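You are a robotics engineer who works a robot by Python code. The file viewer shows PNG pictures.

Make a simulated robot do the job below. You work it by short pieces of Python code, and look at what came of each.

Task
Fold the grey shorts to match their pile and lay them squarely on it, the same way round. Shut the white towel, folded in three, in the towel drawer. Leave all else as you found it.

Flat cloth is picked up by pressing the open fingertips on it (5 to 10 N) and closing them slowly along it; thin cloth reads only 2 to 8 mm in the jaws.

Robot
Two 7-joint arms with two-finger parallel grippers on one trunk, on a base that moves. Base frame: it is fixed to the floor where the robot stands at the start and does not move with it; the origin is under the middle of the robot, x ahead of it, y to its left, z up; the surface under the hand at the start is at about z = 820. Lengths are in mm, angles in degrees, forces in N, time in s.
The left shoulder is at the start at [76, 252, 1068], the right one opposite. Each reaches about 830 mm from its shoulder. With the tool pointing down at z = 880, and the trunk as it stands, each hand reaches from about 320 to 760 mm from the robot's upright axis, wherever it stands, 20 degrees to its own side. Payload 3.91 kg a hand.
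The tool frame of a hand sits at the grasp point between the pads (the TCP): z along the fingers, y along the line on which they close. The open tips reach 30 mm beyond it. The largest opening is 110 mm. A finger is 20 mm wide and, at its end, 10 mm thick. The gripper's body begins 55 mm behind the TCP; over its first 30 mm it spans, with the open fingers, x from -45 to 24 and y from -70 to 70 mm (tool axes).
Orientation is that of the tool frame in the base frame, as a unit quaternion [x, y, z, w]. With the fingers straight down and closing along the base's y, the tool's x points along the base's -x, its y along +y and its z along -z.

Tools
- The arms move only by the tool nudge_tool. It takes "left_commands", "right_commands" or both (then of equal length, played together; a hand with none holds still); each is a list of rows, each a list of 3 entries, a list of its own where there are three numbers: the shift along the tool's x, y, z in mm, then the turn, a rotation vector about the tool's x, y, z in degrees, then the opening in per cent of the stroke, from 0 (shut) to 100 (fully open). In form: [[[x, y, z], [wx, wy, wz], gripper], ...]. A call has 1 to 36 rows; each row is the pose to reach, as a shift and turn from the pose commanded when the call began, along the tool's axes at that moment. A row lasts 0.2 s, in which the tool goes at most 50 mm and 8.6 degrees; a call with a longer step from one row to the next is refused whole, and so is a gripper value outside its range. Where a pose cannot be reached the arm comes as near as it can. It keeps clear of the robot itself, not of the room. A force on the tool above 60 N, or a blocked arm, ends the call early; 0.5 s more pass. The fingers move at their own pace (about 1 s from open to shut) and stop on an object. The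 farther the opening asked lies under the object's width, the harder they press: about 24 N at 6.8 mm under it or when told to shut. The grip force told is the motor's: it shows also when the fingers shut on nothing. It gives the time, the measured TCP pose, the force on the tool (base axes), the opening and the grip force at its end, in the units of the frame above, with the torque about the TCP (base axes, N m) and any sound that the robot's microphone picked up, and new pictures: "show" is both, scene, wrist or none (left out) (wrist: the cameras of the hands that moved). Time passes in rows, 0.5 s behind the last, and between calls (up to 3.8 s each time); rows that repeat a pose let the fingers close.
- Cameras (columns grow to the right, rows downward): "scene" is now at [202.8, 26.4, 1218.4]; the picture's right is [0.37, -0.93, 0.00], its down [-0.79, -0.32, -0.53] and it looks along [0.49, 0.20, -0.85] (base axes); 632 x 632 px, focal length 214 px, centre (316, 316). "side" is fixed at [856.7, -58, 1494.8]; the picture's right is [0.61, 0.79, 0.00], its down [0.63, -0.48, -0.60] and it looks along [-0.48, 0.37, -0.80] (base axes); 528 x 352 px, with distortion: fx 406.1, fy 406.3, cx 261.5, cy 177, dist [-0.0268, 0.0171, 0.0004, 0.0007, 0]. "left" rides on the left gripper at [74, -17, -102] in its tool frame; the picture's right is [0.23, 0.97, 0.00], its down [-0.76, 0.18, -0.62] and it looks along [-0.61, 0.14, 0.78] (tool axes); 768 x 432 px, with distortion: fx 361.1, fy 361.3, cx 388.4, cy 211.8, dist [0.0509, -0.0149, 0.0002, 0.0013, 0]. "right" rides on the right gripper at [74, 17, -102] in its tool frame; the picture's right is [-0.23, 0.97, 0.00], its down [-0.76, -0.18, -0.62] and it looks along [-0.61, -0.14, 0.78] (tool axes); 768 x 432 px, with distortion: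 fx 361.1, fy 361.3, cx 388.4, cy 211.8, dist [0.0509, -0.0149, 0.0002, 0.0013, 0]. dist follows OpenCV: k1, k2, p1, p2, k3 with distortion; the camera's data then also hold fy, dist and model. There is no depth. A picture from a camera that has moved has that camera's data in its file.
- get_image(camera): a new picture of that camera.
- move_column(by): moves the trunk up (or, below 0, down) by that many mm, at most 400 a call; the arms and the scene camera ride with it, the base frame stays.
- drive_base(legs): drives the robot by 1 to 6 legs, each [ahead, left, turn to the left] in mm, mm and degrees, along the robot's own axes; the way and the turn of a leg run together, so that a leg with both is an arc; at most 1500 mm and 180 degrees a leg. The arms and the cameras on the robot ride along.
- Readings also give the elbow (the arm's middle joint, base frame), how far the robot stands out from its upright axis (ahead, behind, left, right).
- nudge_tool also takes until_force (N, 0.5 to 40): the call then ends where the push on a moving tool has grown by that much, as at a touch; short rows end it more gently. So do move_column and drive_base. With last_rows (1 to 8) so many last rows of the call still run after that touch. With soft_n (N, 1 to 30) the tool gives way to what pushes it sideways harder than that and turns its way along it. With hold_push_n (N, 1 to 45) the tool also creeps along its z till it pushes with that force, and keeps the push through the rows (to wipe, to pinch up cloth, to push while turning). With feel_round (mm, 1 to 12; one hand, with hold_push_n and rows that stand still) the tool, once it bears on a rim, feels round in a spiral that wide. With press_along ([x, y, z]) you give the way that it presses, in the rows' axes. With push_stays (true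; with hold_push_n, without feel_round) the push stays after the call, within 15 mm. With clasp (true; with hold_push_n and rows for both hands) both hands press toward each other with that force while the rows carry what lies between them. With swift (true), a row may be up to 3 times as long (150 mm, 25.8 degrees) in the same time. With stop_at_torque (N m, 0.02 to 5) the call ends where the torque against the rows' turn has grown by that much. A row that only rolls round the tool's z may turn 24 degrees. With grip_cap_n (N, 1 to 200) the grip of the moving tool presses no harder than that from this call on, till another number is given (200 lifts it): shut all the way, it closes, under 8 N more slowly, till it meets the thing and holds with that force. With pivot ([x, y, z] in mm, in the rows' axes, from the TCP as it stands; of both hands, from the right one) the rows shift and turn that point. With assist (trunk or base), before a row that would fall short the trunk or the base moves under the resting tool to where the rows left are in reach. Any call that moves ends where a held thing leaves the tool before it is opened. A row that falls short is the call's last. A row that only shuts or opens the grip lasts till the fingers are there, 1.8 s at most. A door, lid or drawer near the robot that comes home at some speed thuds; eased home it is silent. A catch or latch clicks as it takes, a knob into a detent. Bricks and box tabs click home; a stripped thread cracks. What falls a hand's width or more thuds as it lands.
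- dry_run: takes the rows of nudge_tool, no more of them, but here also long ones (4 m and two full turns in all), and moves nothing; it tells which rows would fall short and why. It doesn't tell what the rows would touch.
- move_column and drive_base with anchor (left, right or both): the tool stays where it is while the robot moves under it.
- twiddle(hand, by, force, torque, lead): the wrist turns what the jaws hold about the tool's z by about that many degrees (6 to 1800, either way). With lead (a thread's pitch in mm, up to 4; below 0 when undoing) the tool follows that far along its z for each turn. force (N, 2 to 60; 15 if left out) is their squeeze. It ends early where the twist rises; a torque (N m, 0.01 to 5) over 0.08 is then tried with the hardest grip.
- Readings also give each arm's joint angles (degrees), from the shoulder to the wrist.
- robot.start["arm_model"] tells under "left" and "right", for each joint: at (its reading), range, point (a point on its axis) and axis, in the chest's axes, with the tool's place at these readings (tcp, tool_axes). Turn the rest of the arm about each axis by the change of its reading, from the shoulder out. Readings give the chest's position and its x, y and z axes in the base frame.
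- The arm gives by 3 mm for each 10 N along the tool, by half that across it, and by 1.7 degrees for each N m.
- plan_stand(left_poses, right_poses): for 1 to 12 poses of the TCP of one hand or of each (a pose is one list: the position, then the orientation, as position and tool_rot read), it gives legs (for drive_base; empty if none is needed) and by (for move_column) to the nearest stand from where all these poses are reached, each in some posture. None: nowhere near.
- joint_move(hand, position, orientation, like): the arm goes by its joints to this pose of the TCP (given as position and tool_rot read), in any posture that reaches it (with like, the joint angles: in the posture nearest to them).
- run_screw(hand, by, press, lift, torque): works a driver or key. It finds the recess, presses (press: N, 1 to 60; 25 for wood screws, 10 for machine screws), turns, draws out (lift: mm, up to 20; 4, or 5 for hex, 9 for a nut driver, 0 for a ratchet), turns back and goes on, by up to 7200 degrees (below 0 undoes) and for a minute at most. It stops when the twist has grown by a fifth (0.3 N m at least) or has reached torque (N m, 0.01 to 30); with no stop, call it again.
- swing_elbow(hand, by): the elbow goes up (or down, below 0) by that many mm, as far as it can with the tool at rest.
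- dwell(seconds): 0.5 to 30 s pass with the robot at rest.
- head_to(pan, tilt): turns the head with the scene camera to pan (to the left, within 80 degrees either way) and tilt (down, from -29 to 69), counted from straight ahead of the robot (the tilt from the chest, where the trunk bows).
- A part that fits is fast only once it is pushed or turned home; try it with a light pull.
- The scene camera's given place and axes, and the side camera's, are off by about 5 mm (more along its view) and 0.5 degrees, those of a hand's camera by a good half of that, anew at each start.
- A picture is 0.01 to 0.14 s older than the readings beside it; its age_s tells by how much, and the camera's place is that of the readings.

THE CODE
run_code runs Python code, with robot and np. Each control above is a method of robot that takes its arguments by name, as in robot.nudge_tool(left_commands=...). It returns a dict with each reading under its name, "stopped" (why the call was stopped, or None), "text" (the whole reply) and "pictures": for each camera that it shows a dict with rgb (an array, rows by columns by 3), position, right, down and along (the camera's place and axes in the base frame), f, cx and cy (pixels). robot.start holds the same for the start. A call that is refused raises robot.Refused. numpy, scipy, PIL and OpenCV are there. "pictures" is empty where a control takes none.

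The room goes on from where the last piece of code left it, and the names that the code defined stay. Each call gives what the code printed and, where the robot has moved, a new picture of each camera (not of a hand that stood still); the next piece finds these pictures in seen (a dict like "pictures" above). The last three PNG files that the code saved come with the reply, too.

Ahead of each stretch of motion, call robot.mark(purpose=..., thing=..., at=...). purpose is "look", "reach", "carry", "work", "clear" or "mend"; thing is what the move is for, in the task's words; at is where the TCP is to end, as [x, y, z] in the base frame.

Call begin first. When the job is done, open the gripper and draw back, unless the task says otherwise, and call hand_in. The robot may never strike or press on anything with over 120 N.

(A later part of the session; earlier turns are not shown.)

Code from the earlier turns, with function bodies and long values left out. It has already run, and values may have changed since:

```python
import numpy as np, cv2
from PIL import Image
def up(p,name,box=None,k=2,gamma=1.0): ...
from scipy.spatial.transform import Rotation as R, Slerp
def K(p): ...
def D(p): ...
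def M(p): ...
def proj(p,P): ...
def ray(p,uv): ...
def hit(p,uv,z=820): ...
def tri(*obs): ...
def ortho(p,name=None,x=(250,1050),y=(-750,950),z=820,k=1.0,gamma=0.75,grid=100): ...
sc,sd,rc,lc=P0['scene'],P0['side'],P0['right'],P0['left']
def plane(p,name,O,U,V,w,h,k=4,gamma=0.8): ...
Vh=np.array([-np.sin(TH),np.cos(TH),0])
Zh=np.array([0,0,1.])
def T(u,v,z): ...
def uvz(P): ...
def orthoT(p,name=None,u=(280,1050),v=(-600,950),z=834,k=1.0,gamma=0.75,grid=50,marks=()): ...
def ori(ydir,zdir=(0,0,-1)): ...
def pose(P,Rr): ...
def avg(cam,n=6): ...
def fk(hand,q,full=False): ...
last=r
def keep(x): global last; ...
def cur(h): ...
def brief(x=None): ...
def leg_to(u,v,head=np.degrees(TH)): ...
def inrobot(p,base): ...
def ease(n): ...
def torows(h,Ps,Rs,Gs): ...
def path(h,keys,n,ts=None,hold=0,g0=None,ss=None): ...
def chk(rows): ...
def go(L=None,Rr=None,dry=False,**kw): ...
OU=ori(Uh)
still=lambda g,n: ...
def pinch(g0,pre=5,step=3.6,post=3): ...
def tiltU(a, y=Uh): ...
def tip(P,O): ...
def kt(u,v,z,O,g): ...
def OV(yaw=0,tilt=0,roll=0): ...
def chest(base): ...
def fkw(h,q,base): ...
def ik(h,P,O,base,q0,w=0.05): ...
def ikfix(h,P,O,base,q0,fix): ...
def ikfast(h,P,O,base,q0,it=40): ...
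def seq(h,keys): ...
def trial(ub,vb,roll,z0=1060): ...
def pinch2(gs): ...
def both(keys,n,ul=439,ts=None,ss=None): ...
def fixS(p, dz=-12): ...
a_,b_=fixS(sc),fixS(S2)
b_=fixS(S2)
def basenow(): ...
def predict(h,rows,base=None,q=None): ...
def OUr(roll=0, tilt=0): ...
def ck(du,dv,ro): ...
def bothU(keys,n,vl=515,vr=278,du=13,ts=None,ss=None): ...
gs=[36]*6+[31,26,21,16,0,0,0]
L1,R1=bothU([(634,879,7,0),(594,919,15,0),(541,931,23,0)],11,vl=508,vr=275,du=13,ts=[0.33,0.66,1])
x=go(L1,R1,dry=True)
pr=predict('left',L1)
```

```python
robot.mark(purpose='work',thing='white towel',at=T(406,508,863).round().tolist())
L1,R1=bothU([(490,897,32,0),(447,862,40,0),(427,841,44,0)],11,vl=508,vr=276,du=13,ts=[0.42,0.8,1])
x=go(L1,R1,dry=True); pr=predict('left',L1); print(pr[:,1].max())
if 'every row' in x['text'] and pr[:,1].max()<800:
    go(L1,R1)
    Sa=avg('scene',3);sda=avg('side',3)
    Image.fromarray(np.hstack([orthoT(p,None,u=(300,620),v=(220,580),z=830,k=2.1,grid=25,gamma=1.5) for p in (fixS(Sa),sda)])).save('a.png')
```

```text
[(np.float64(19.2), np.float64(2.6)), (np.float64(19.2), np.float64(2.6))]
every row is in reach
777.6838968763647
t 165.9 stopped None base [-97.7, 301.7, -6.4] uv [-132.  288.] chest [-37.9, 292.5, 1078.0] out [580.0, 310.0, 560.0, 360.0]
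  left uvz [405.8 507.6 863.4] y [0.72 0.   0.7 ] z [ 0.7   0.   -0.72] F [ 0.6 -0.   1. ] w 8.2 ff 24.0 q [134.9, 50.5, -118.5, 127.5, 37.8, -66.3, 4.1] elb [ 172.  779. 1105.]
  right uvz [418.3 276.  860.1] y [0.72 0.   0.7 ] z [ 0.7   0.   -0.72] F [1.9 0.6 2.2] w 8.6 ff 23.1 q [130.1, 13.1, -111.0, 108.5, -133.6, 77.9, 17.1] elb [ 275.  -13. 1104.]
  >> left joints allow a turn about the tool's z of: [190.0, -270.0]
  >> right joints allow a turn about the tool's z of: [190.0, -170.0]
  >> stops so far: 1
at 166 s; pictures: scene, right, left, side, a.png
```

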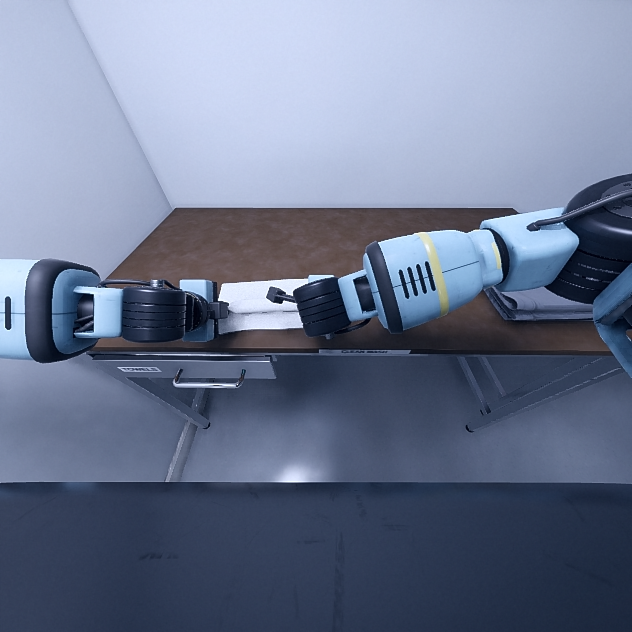

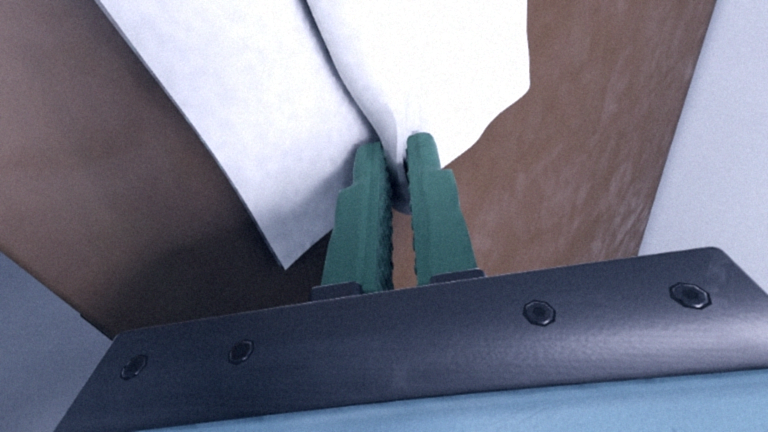

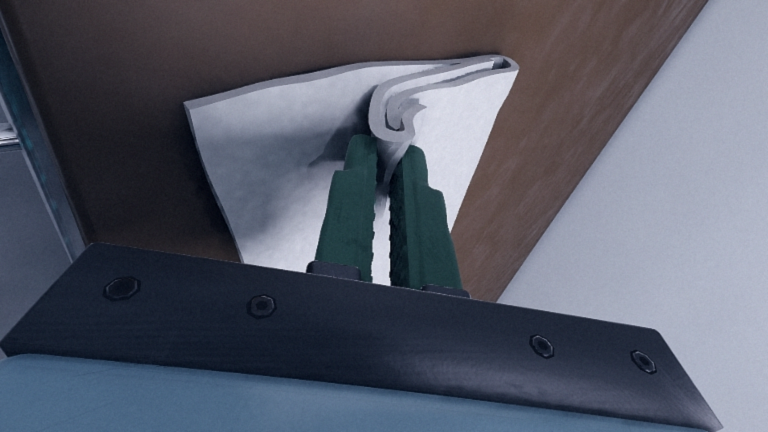

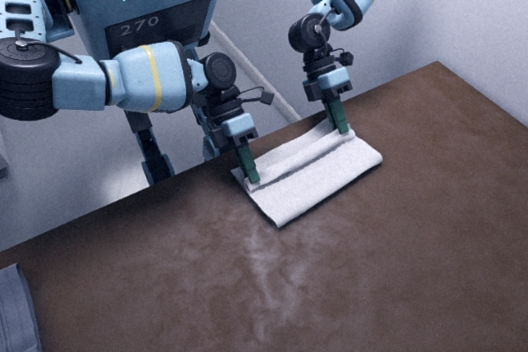

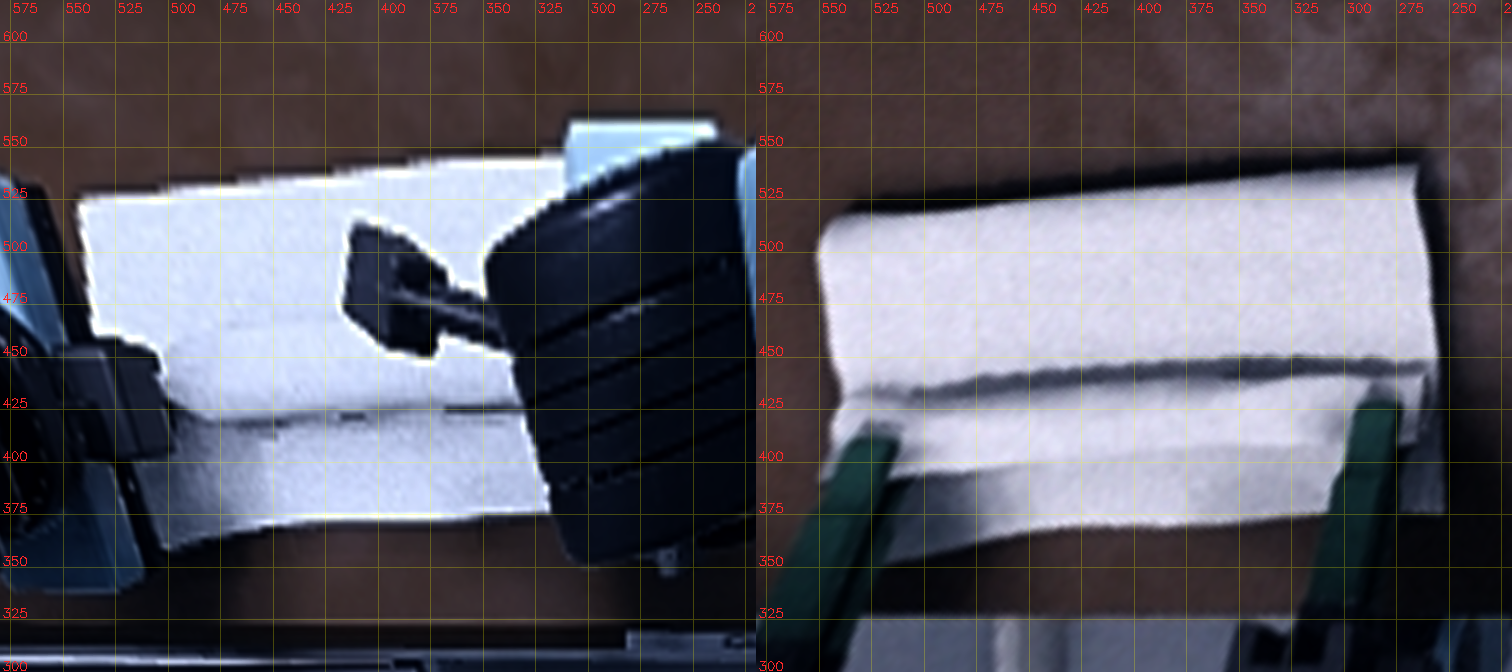

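```python
robot.mark(purpose='clear',thing='white towel',at=T(365,508,925).round().tolist())
L1,R1=bothU([(438,852,36,38),(404,849,22,38),(364,850,12,38),(368,897,6,38)],16,vl=508,vr=276,du=13,ts=[0.25,0.5,0.75,1])
x=go(L1,R1,dry=True); pr=predict('left',L1); print(pr[:,1].max())
if 'every row' in x['text'] and pr[:,1].max()<800:
    go(L1,R1)
    Sa=avg('scene',4);sda=avg('side',3);La=avg('left',3);Ra=avg('right',3)
    Image.fromarray(np.hstack([orthoT(p,None,u=(300,620),v=(220,580),z=832,k=2.1,grid=25,gamma=1.5) for p in (fixS(Sa),sda)])).save('a.png')
    up(Sa,'b.png',(70,335,300,410),6.5,0.7)
```

```text
[(np.float64(14.9), np.float64(4.7)), (np.float64(14.9), np.float64(4.7))]
every row is in reach
778.4179743007622
t 169.6 stopped None base [-97.7, 301.7, -6.4] uv [-132.  288.] chest [-37.8, 292.4, 1078.1] out [560.0, 310.0, 550.0, 370.0]
  left uvz [365.3 507.5 926.5] y [ 0.99 -0.    0.1 ] z [ 0.1  -0.   -0.99] F [-0.3  0.5  0.1] w 41.6 ff 0.1 q [147.1, 46.4, -113.0, 112.6, 99.2, -76.8, -28.0] elb [ 175.  761. 1163.]
  right uvz [378.5 275.3 923.5] y [ 0.99 -0.    0.1 ] z [ 0.1   0.   -0.99] F [0.  0.  0.2] w 42.2 ff 0.0 q [133.4, 14.6, -96.5, 94.0, -84.7, 84.5, -10.8] elb [ 270.  -20. 1130.]
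  >> left joints allow a turn about the tool's z of: [140.0, -200.0]
  >> right joints allow a turn about the tool's z of: [180.0, -160.0]
  >> stops so far: 1
at 170 s; pictures: scene, right, left, side, a.png, b.png
```

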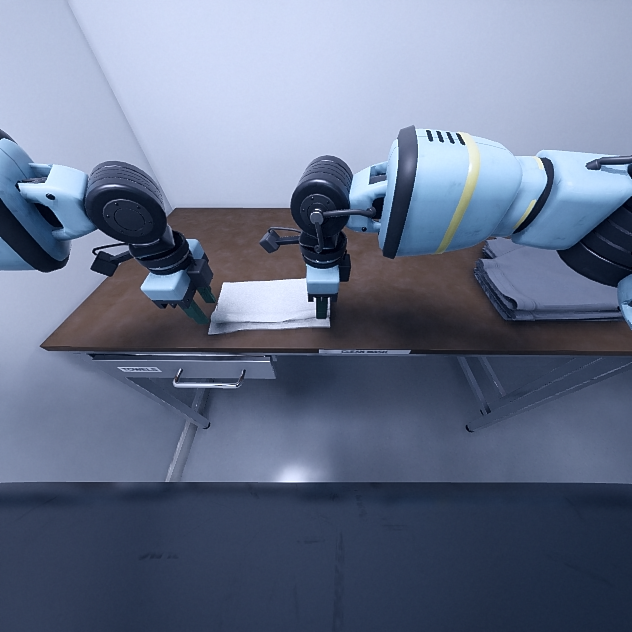

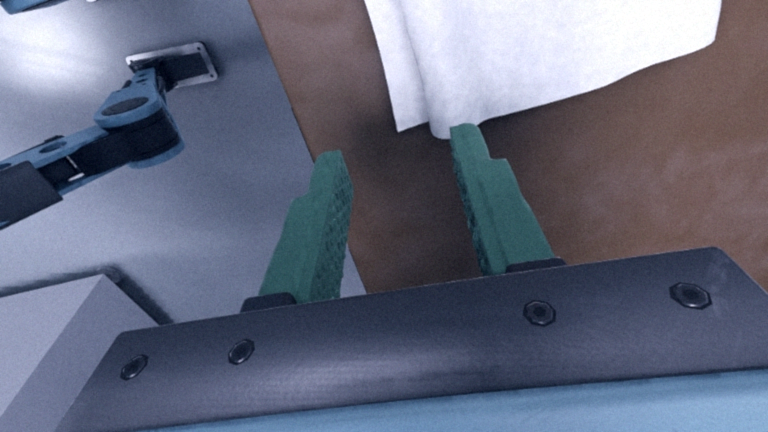

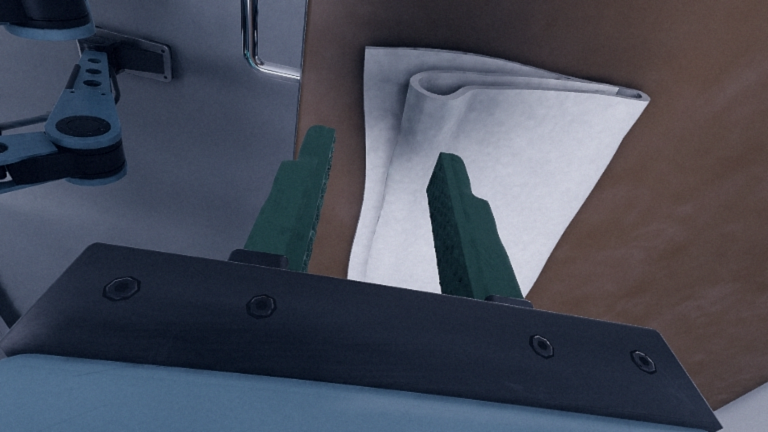

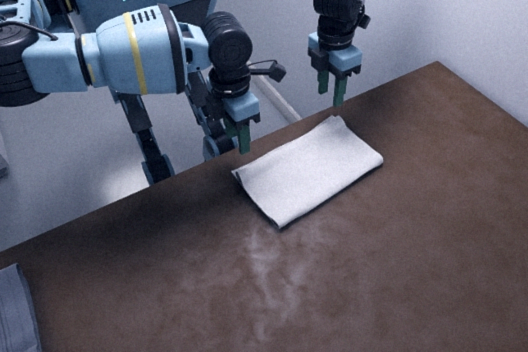

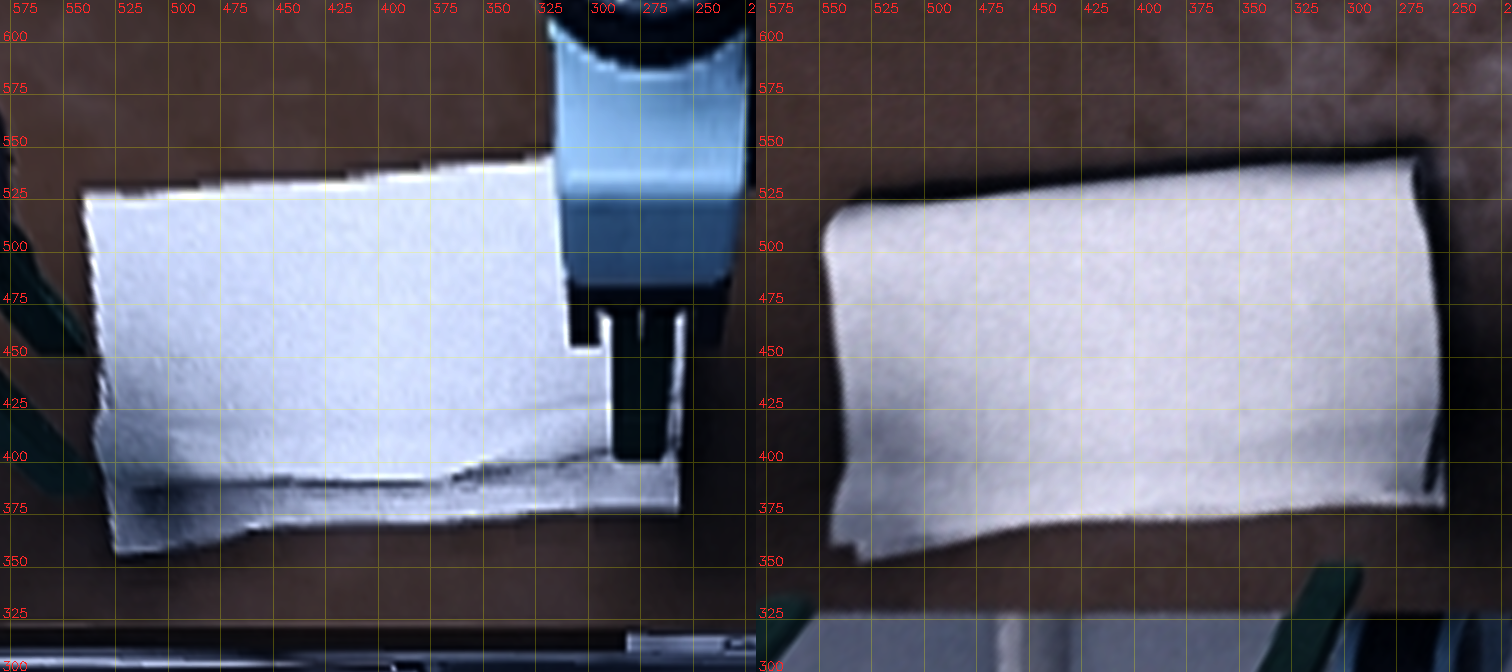

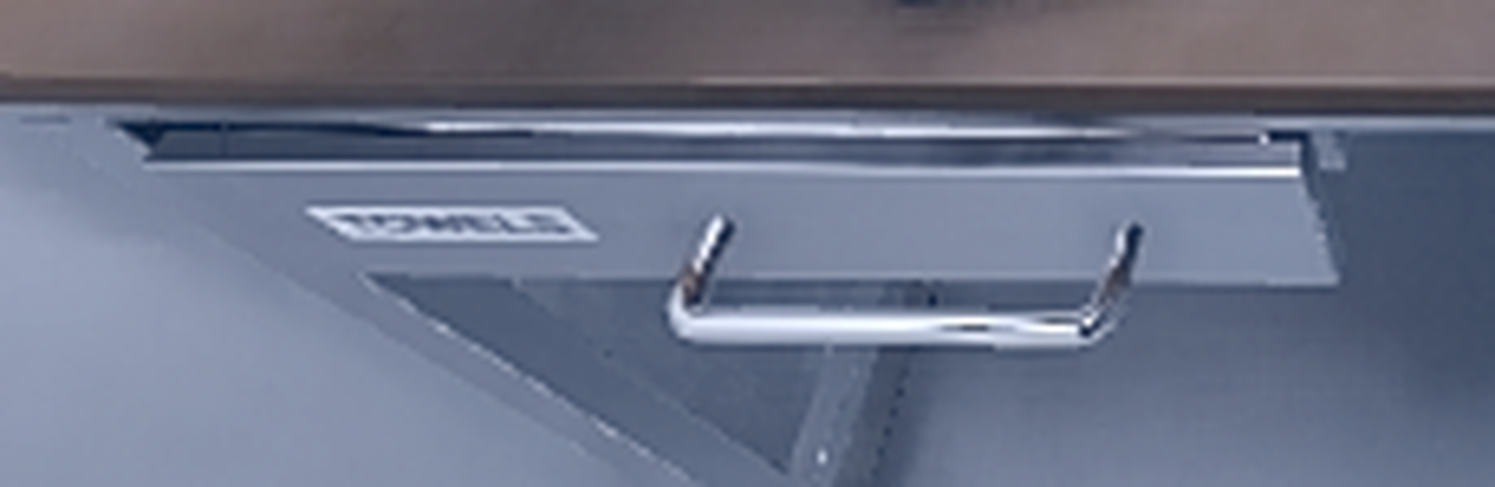

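```python
c_=fixS(Sa)
for k,o in {'barL':[(a_,(153,300.4)),(b_,(104,422)),(lc,(570.5,17.5)),(c_,(174.9,385))],
 'barR':[(a_,(192.4,323.4)),(b_,(175,422)),(c_,(237.7,386.2)),(La,(250,65))],
 'postR':[(a_,(203.6,314.4)),(b_,(183.5,403)),(c_,(244.2,370.7))],
 'TL':[(a_,(111,258.6)),(b_,(10.5,395)),(c_,(92.3,360.4))],
 'TR':[(a_,(218.4,315.6)),(b_,(209,396)),(c_,(270,361.6))],
 'BR':[(a_,(231.6,332.8)),(b_,(223,409.5)),(c_,(276,378.7))]}.items():
    X,e=tri(*o); print(k,uvz(X).round(1),np.round(e,1))
def elbow_geo(h,Pw,base,elev=15):
    cp,ca=chest(base); S=cp+ca@np.array([20,252 if h=='left' else -252,0]); d=Pw-S; L=np.linalg.norm(d)
    if L>640: return None,L
    a=(335**2-308**2+L*L)/(2*L); r_=np.sqrt(max(335**2-a*a,0)); n=d/L
    o=np.cross(Zh,n); o/=np.linalg.norm(o); up_=np.cross(n,o); o=o if h=='left' else -o
    return S+a*n+r_*(np.cos(np.radians(elev))*o+np.sin(np.radians(elev))*up_),L
print('check',uvz(elbow_geo('left',cur('left')[0]-189*cur('left')[1].apply([0,0,1]),basenow())[0]).round(0))
out=[]
for hd in (-15,0,15,30,40):
  for ub in (-420,-360,-300,-240,-180):
    for vb in range(200,520,20):
        b=(ub,vb,hd-6.7); ev=0;Lr_=0;yr=-1e9;xr=1e9;ok=True
        for u,z in ((250,1060),(140,900)):
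            e,L=elbow_geo('left',T(u,660,z),b)
            if e is None: ok=False;break
            ev=max(ev,uvz(e)[1]+77)
            _,L=elbow_geo('right',T(u,460,z),b); Lr_=max(Lr_,L)
            w=R.from_euler('z',-b[2],degrees=True).apply(T(u,460,0)-T(ub,vb,0)); yr=max(yr,w[1]); xr=min(xr,w[0])
        if ok and Lr_<625 and yr<125: out.append((round(ev),hd,ub,vb,round(Lr_),round(xr),round(yr)))
out.sort(); print(out[:25])
```

```text
barL [290.4 630.3 711.5] [1.7 1.1 0.5 0.9]
barR [284.9 469.4 722.1] [4.  1.6 3.8 2.8]
postR [326.3 469.  714.7] [1.3 2.  0.7]
TL [331.6 824.9 753.9] [2.5 1.7 0.8]
TR [328.8 396.5 757.5] [0.4 0.5 0.2]
BR [329.2 397.1 662. ] [1.4 0.9 1.6]
check [ 177.  762. 1157.]
[(780, 40, -240, 200, 487, 458, -45), (798, 30, -300, 220, 553, 501, -12), (798, 40, -240, 220, 470, 445, -60), (813, 40, -180, 200, 456, 412, -7), (814, 30, -300, 240, 538, 491, -29), (814, 40, -240, 240, 454, 433, -76), (818, 30, -240, 200, 532, 459, 35), (829, 30, -300, 260, 523, 481, -47), (830, 40, -240, 260, 438, 420, -91), (830, 40, -180, 220, 438, 399, -22), (834, 30, -240, 220, 516, 449, 18), (843, 30, -180, 200, 501, 407, 65), (844, 15, -300, 220, 620, 487, 118), (844, 30, -300, 280, 509, 471, -64), (844, 40, -240, 280, 422, 407, -106), (847, 40, -180, 240, 421, 387, -37), (850, 30, -240, 240, 500, 439, 1), (854, 15, -360, 280, 621, 530, 44), (857, 30, -300, 300, 495, 461, -81), (858, 40, -240, 300, 407, 394, -122), (859, 15, -300, 240, 606, 482, 99), (859, 30, -180, 220, 484, 397, 48), (862, 40, -180, 260, 404, 374, -52), (865, 30, -240, 260, 484, 429, -17), (867, 15, -360, 300, 608, 524, 25)]
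at 170 s; pictures: none, as the robot has not moved
```

```python
def mapk(keys,bf):
    b0=basenow(); Rm=R.from_euler('z',b0[2]-bf[2],degrees=True)
    return [(Rm.apply(P-T(bf[0],bf[1],0))+T(b0[0],b0[1],0),Rm*O,g) for P,O,g in keys]
def kb(u,v,z,t,g,back=0):   # bar 18 mm from the tips
    O=OUr(0,t); return (T(u,v,z)-(12+back)*O.apply([0,0,1.]),O,g)
def elb(keys,bf): return [int(uvz(elbow_geo('left',P-189*O.apply([0,0,1.]),bf)[0])[1]+77) if elbow_geo('left',P-189*O.apply([0,0,1.]),bf)[0] is not None else None for P,O,g in keys]
for bf in [(-185,225,13.3),(-195,215,13.3),(-175,205,18.3)]:
    KL=[kb(289,515,713,35,30,70),kb(289,515,713,35,30),kb(150,515,713,12,0),kb(10,515,713,0,0),kb(10,515,713,0,30,90),kt(300,495,900,OU,50),kt(410,492,828,OU,50),kt(395,500,975,OU,0),kt(285,660,960,OU,0),kt(285,660,800,OUr(0,10),0),kt(180,660,680,OUr(0,22),0),kt(140,660,700,OUr(0,5),40)]
    KR=[kt(425,295,900,OU,50)]*6+[kt(425,295,825,OU,50),kt(410,300,975,OU,0),kt(285,460,960,OU,0),kt(285,460,800,OUr(0,10),0),kt(180,460,680,OUr(0,22),0),kt(140,460,700,OUr(0,5),40)]
    print(bf,elb(KL,bf)); print(robot.dry_run(left_commands=seq('left',mapk(KL,bf)),right_commands=seq('right',mapk(KR,bf)))['text'])
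```

```text
(-185, 225, 13.3) [837, 815, 842, 867, 872, 761, 664, 671, 820, 850, 889, 887]
left hand would fall short: row 5, 6 (row 5: joint 4 at its end (1 is at the shoulder); short by 85.0 mm and 0.0 degrees; another posture of the arm reaches the last pose; with assist the robot looks for a place from which the rows are in reach)
(-195, 215, 13.3) [829, 807, 835, 861, 866, 750, 642, 650, 806, 838, 878, 877]
left hand would fall short: row 5 (row 5: joint 4 at its end (1 is at the shoulder); short by 67.0 mm and 0.0 degrees; another posture of the arm reaches the last pose; with assist the robot looks for a place from which the rows are in reach)
(-175, 205, 18.3) [822, 799, 828, 854, 859, 742, 631, 638, 794, 826, 866, 865]
left hand would fall short: row 5 (row 5: joint 4 at its end (1 is at the shoulder); short by 57.0 mm and 0.0 degrees; another posture of the arm reaches the last pose; with assist the robot looks for a place from which the rows are in reach)
at 170 s; pictures: scene, side
```

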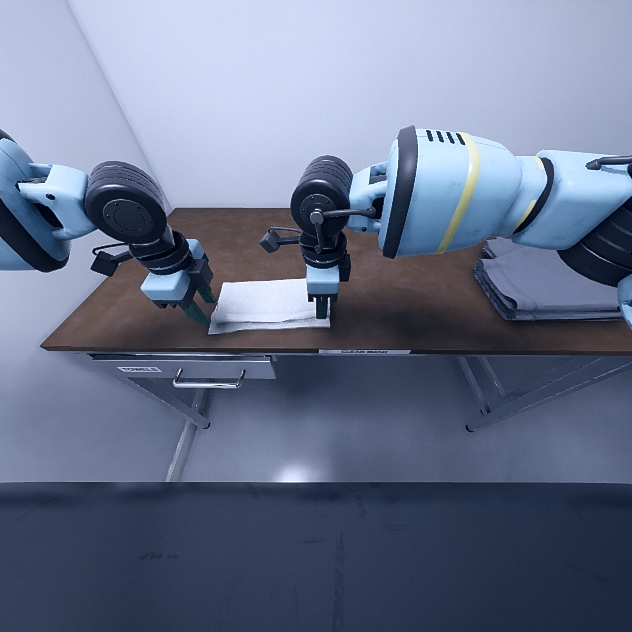

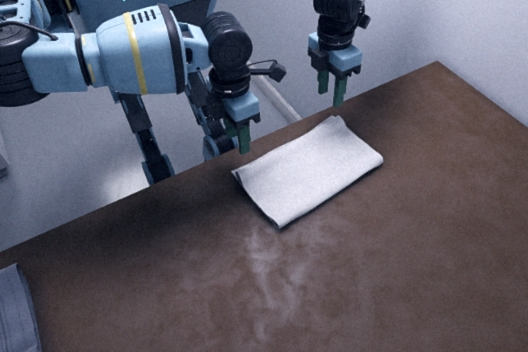

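```python
leg=leg_to(-172,205,18.3); print(leg)
robot.mark(purpose='reach',thing='towel drawer',at=T(282,585,723).round().tolist())
keep(robot.drive_base(legs=[leg])); brief()
L1=path('left',[kb(275,590,770,26,30,95),kb(289,585,713,35,30,62)],11,ts=[0.55,1])
R1=path('right',[kt(405,300,905,OUr(0,0),45)],11)
x=go(L1,R1,dry=True); pr=predict('left',L1); print(pr[:,1].max())
if 'every row' in x['text'] and pr[:,1].max()<805:
    go(L1,R1)
    Lh=avg('left',3);Sh=avg('scene',3)
```

```text
[-57.5, -73.1, 24.7]
t 171.4 stopped None base [-146.2, 222.1, 18.0] uv [-171.  204.] chest [-88.9, 240.1, 1078.0] out [560.0, 310.0, 550.0, 370.0]
  left uvz [187.8 612.3 926.1] y [0.9  0.41 0.1 ] z [ 0.09  0.04 -0.99] F [-0.   0.4  0.2] w 41.6 ff 0.1 q [147.1, 46.4, -113.1, 112.6, 99.1, -76.8, -27.9] elb [ -91.  762. 1163.]
  right uvz [297.1 406.6 923.6] y [0.91 0.41 0.1 ] z [ 0.09  0.04 -0.99] F [0.3 0.  0. ] w 42.2 ff 0.1 q [133.5, 14.6, -96.5, 94.0, -84.7, 84.5, -10.7] elb [ 321.   93. 1130.]
  >> stops so far: 1
[(np.float64(25.1), np.float64(7.0)), (np.float64(18.4), np.float64(3.1))]
every row is in reach
771.0765484072559
t 174.0 stopped None base [-146.3, 221.8, 18.1] uv [-171.  203.] chest [-89.4, 239.2, 1078.5] out [630.0, 310.0, 550.0, 470.0]
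  left uvz [245.8 584.  773.7] y [0.82 0.   0.58] z [ 0.58 -0.   -0.82] F [-0.5  0.2  0. ] w 34.6 ff 0.1 q [123.2, 46.0, -117.5, 116.1, 42.7, -46.3, -21.8] elb [ -73.  769. 1060.]
  right uvz [404.8 299.7 935. ] y [ 1.  0. -0.] z [-0.  0. -1.] F [-0.3 -0.   0. ] w 48.4 ff 0.1 q [133.8, 30.8, -97.6, 88.8, -79.6, 88.8, -8.1] elb [ 3.340e+02 -1.000e+00  1.126e+03]
  >> left joints allow a turn about the tool's z of: [180.0, -290.0]
  >> right joints allow a turn about the tool's z of: [180.0, -160.0]
  >> stops so far: 1
at 174 s; pictures: scene, right, left, side
```

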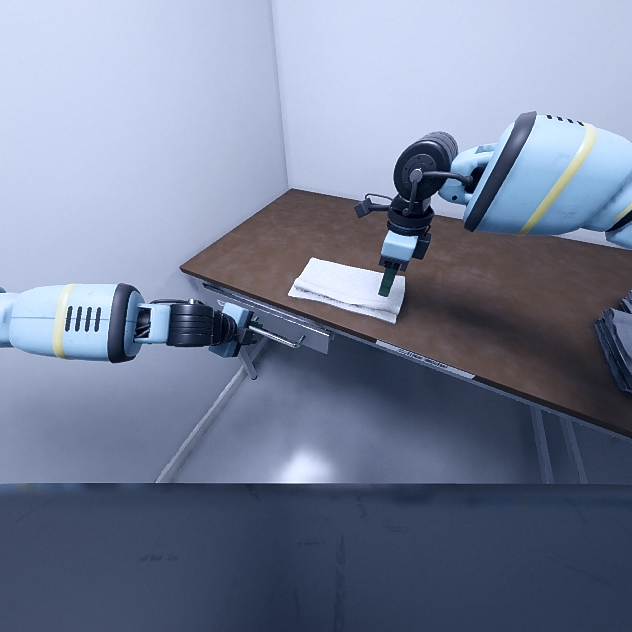

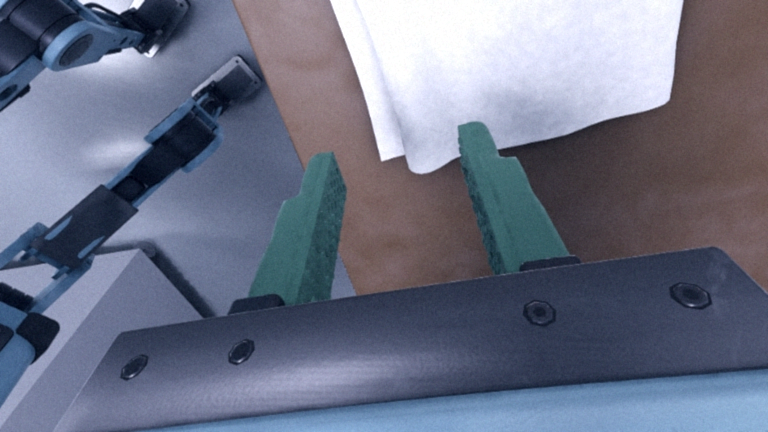

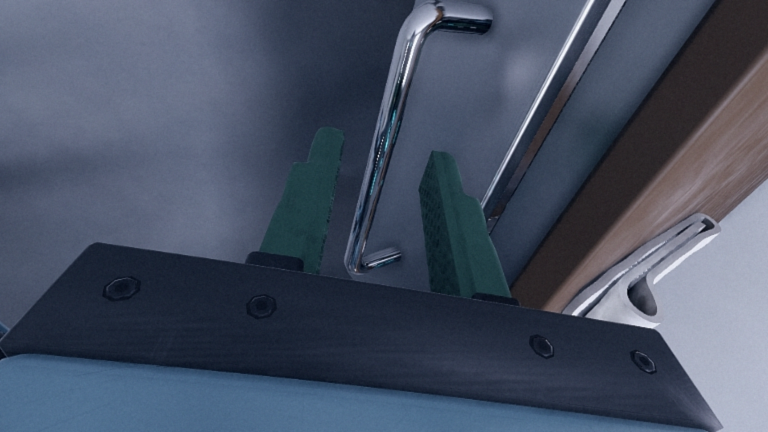

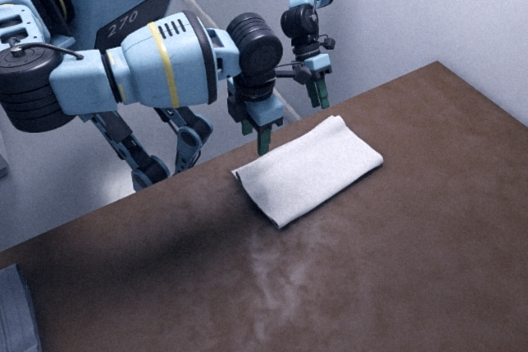

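```python
im=Lh['rgb'].copy()
for v in range(470,640,20):
    p=proj(Lh,T(289,v,713)); cv2.circle(im,tuple(int(round(x)) for x in p),2,(255,0,0),-1)
for v in (470,630):
    p=proj(Lh,T(328,v,713)); cv2.circle(im,tuple(int(round(x)) for x in p),2,(0,255,0),-1)
for v in range(400,800,40):
    p=proj(Lh,T(329,v,757)); cv2.circle(im,tuple(int(round(x)) for x in p),2,(255,255,0),-1)
Image.fromarray(im[0:330,250:700]).resize((1350,990),Image.LANCZOS).save('a.png')
print(uvz(tri((Lh,(353,267)),(La,(250,64)))[0]))
# bar line from both views: planes through the bar's centre line
def pl(p,a,b): n=np.cross(ray(p,a),ray(p,b)); n/=np.linalg.norm(n); return n,n@p['position']
n1,d1=pl(Lh,(407,50),(357,240)); n2,d2=pl(La,(249,5),(249,50))
print(uvz(np.linalg.solve(np.array([n1,n2,Vh]),[d1,d2,540])))
```

```text
[283.74070843 470.79745981 720.57831658]
[282.78152014 540.         720.75643332]
at 174 s; pictures: a.png
```

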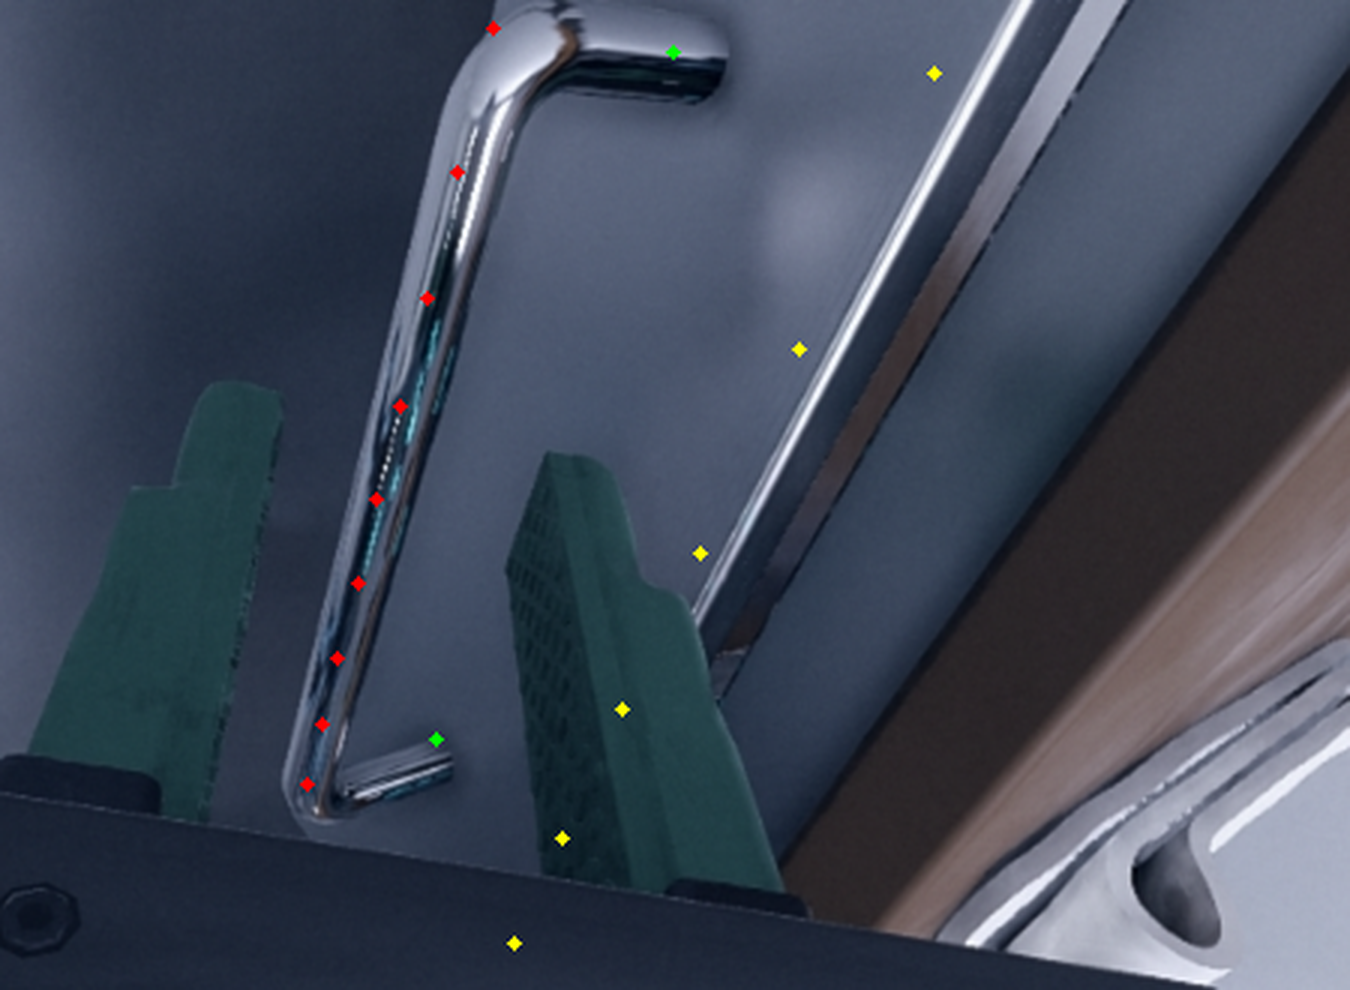

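```python
go(path('left',[kb(284.5,585,719.5,35,30)],6))
go(pinch2([0,0]))
robot.mark(purpose='work',thing='towel drawer',at=T(84,585,731).round().tolist())
L1=path('left',[kb(254,585,719.5,34,0),kb(84,585,719.5,8,0)],18,ts=[0.16,1])
x=go(L1,None,dry=True); pr=predict('left',L1); print(pr[:,1].max())
if 'every row' in x['text'] and pr[:,1].max()<805 and 6<last['left_grip_width']<16:
    go(L1)
```

```text
t 175.7 stopped None base [-146.3, 221.8, 18.1] uv [-171.  203.] chest [-89.4, 239.1, 1078.5] out [630.0, 310.0, 520.0, 470.0]
  left uvz [277.6 585.4 729.7] y [0.82 0.   0.58] z [ 0.58 -0.   -0.82] F [-0.3  0.4 -0.1] w 34.6 ff 0.1 q [117.2, 40.2, -116.8, 105.5, 40.6, -42.0, -22.2] elb [ -45.  753. 1032.]
  right uvz [404.8 299.7 935. ] y [ 1.  0. -0.] z [-0.  0. -1.] F [-0.3 -0.2 -0.1] w 48.4 ff 0.1 q [133.8, 30.8, -97.6, 88.8, -79.6, 88.8, -8.1] elb [ 3.340e+02 -1.000e+00  1.126e+03]
  >> left joints allow a turn about the tool's z of: [180.0, -290.0]
  >> stops so far: 1
t 176.4 stopped None base [-146.3, 221.8, 18.1] uv [-171.  203.] chest [-89.2, 239.0, 1078.5] out [630.0, 310.0, 520.0, 470.0]
  left uvz [278.8 585.1 730.7] y [ 0.82 -0.    0.58] z [ 0.58  0.01 -0.82] F [1.8 0.9 2. ] w 11.8 ff 24.0 q [117.4, 39.9, -116.8, 105.5, 40.7, -42.5, -22.2] elb [ -44.  752. 1033.]
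  right uvz [405.  299.6 934.9] y [ 1.  0. -0.] z [-0.  0. -1.] F [ 0.   0.  -0.2] w 48.4 ff 0.1 q [133.8, 30.8, -97.6, 88.8, -79.6, 88.8, -8.1] elb [ 3.340e+02 -1.000e+00  1.126e+03]
  >> left joints allow a turn about the tool's z of: [180.0, -290.0]
  >> stops so far: 1
[(np.float64(14.6), np.float64(2.3))]
every row is in reach
786.8666085329319
t 180.4 stopped None base [-146.3, 221.8, 18.1] uv [-171.  203.] chest [-89.1, 238.6, 1077.8] out [630.0, 310.0, 590.0, 470.0]
  left uvz [ 83.  585.1 732.4] y [0.99 0.   0.15] z [ 0.15 -0.01 -0.99] F [ 3.6 -3.3  3.5] w 11.8 ff 24.6 q [124.4, 56.6, -124.1, 130.0, 61.6, -59.6, -33.7] elb [-134.  789. 1059.]
  right uvz [405.1 299.2 934.9] y [ 1.  0. -0.] z [-0.  0. -1.] F [-0.2 -0.1  0. ] w 48.4 ff 0.1 q [133.9, 30.8, -97.5, 88.8, -79.6, 88.8, -8.1] elb [ 3.340e+02 -1.000e+00  1.126e+03]
  >> left joints allow a turn about the tool's z of: [140.0, -210.0]
  >> stops so far: 1
at 180 s; pictures: scene, left, side
```

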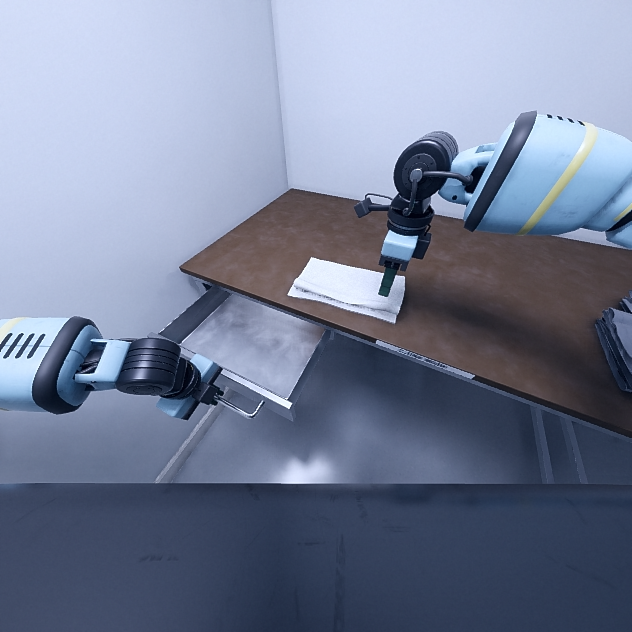

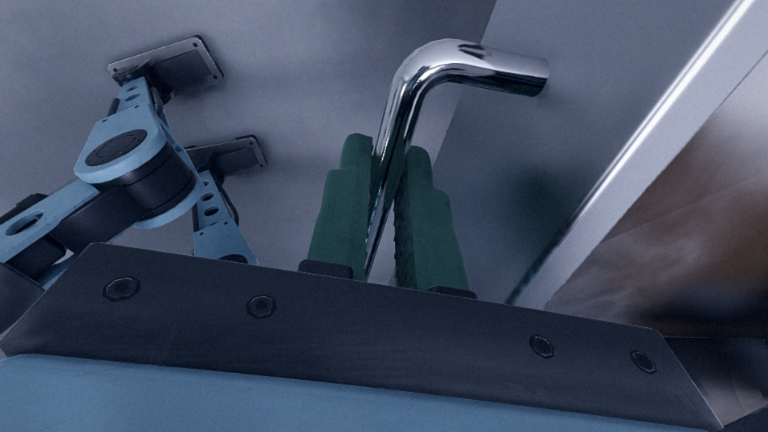

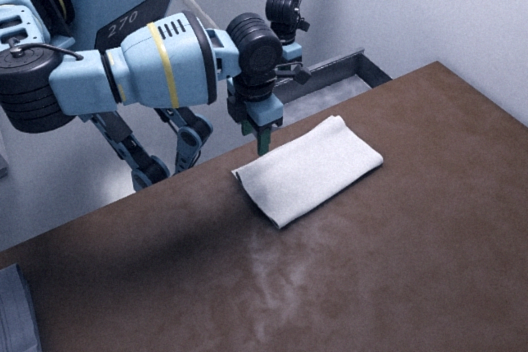

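```python
robot.mark(purpose='work',thing='towel drawer',at=T(15,585,732).round().tolist())
P_,O_=cur('left')
L1=path('left',[(T(15,584.5,733),OUr(0,0),0)],8)
x=robot.dry_run(left_commands=L1+seq('left',[(T(15,584.5,733),OUr(0,0),28),(T(17,584.5,810),OUr(0,0),28),(T(150,560,880),OUr(0,0),40),(T(405,492,900),OU,45)])); print(x['text'])
pr=predict('left',L1); print(pr[:,1].max())
if 'every row' in x['text'] and pr[:,1].max()<808:
    go(L1,until_force=15)
    Sd=avg('scene',4); sdd=avg('side',4); Ld=avg('left',3)
    up(Sd,'a.png',(100,260,360,460),5.5,0.7)
    up(sdd,'b.png',(230,0,450,150),6,0.7)
```

```text
every row is in reach
794.7062718514409
t 183.8 stopped None base [-146.3, 221.8, 18.1] uv [-171.  203.] chest [-88.9, 238.8, 1077.7] out [630.0, 310.0, 610.0, 470.0]
  left uvz [ 14.6 585.5 732.4] y [ 1.  0. -0.] z [-0. -0. -1.] F [ 3.9 -2.1 -0.1] w 11.8 ff 24.4 q [123.1, 63.0, -124.8, 136.7, 64.5, -67.2, -36.2] elb [-171.  795. 1054.]
  right uvz [405.2 299.4 934.8] y [ 1.  0. -0.] z [-0.  0. -1.] F [ 0.  -0.4  0. ] w 48.4 ff 0.1 q [133.9, 30.8, -97.5, 88.8, -79.6, 88.8, -8.1] elb [ 3.340e+02 -1.000e+00  1.126e+03]
  >> left joints allow a turn about the tool's z of: [140.0, -210.0]
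  >> stops so far: 1
at 184 s; pictures: scene, left, side, a.png, b.png
```

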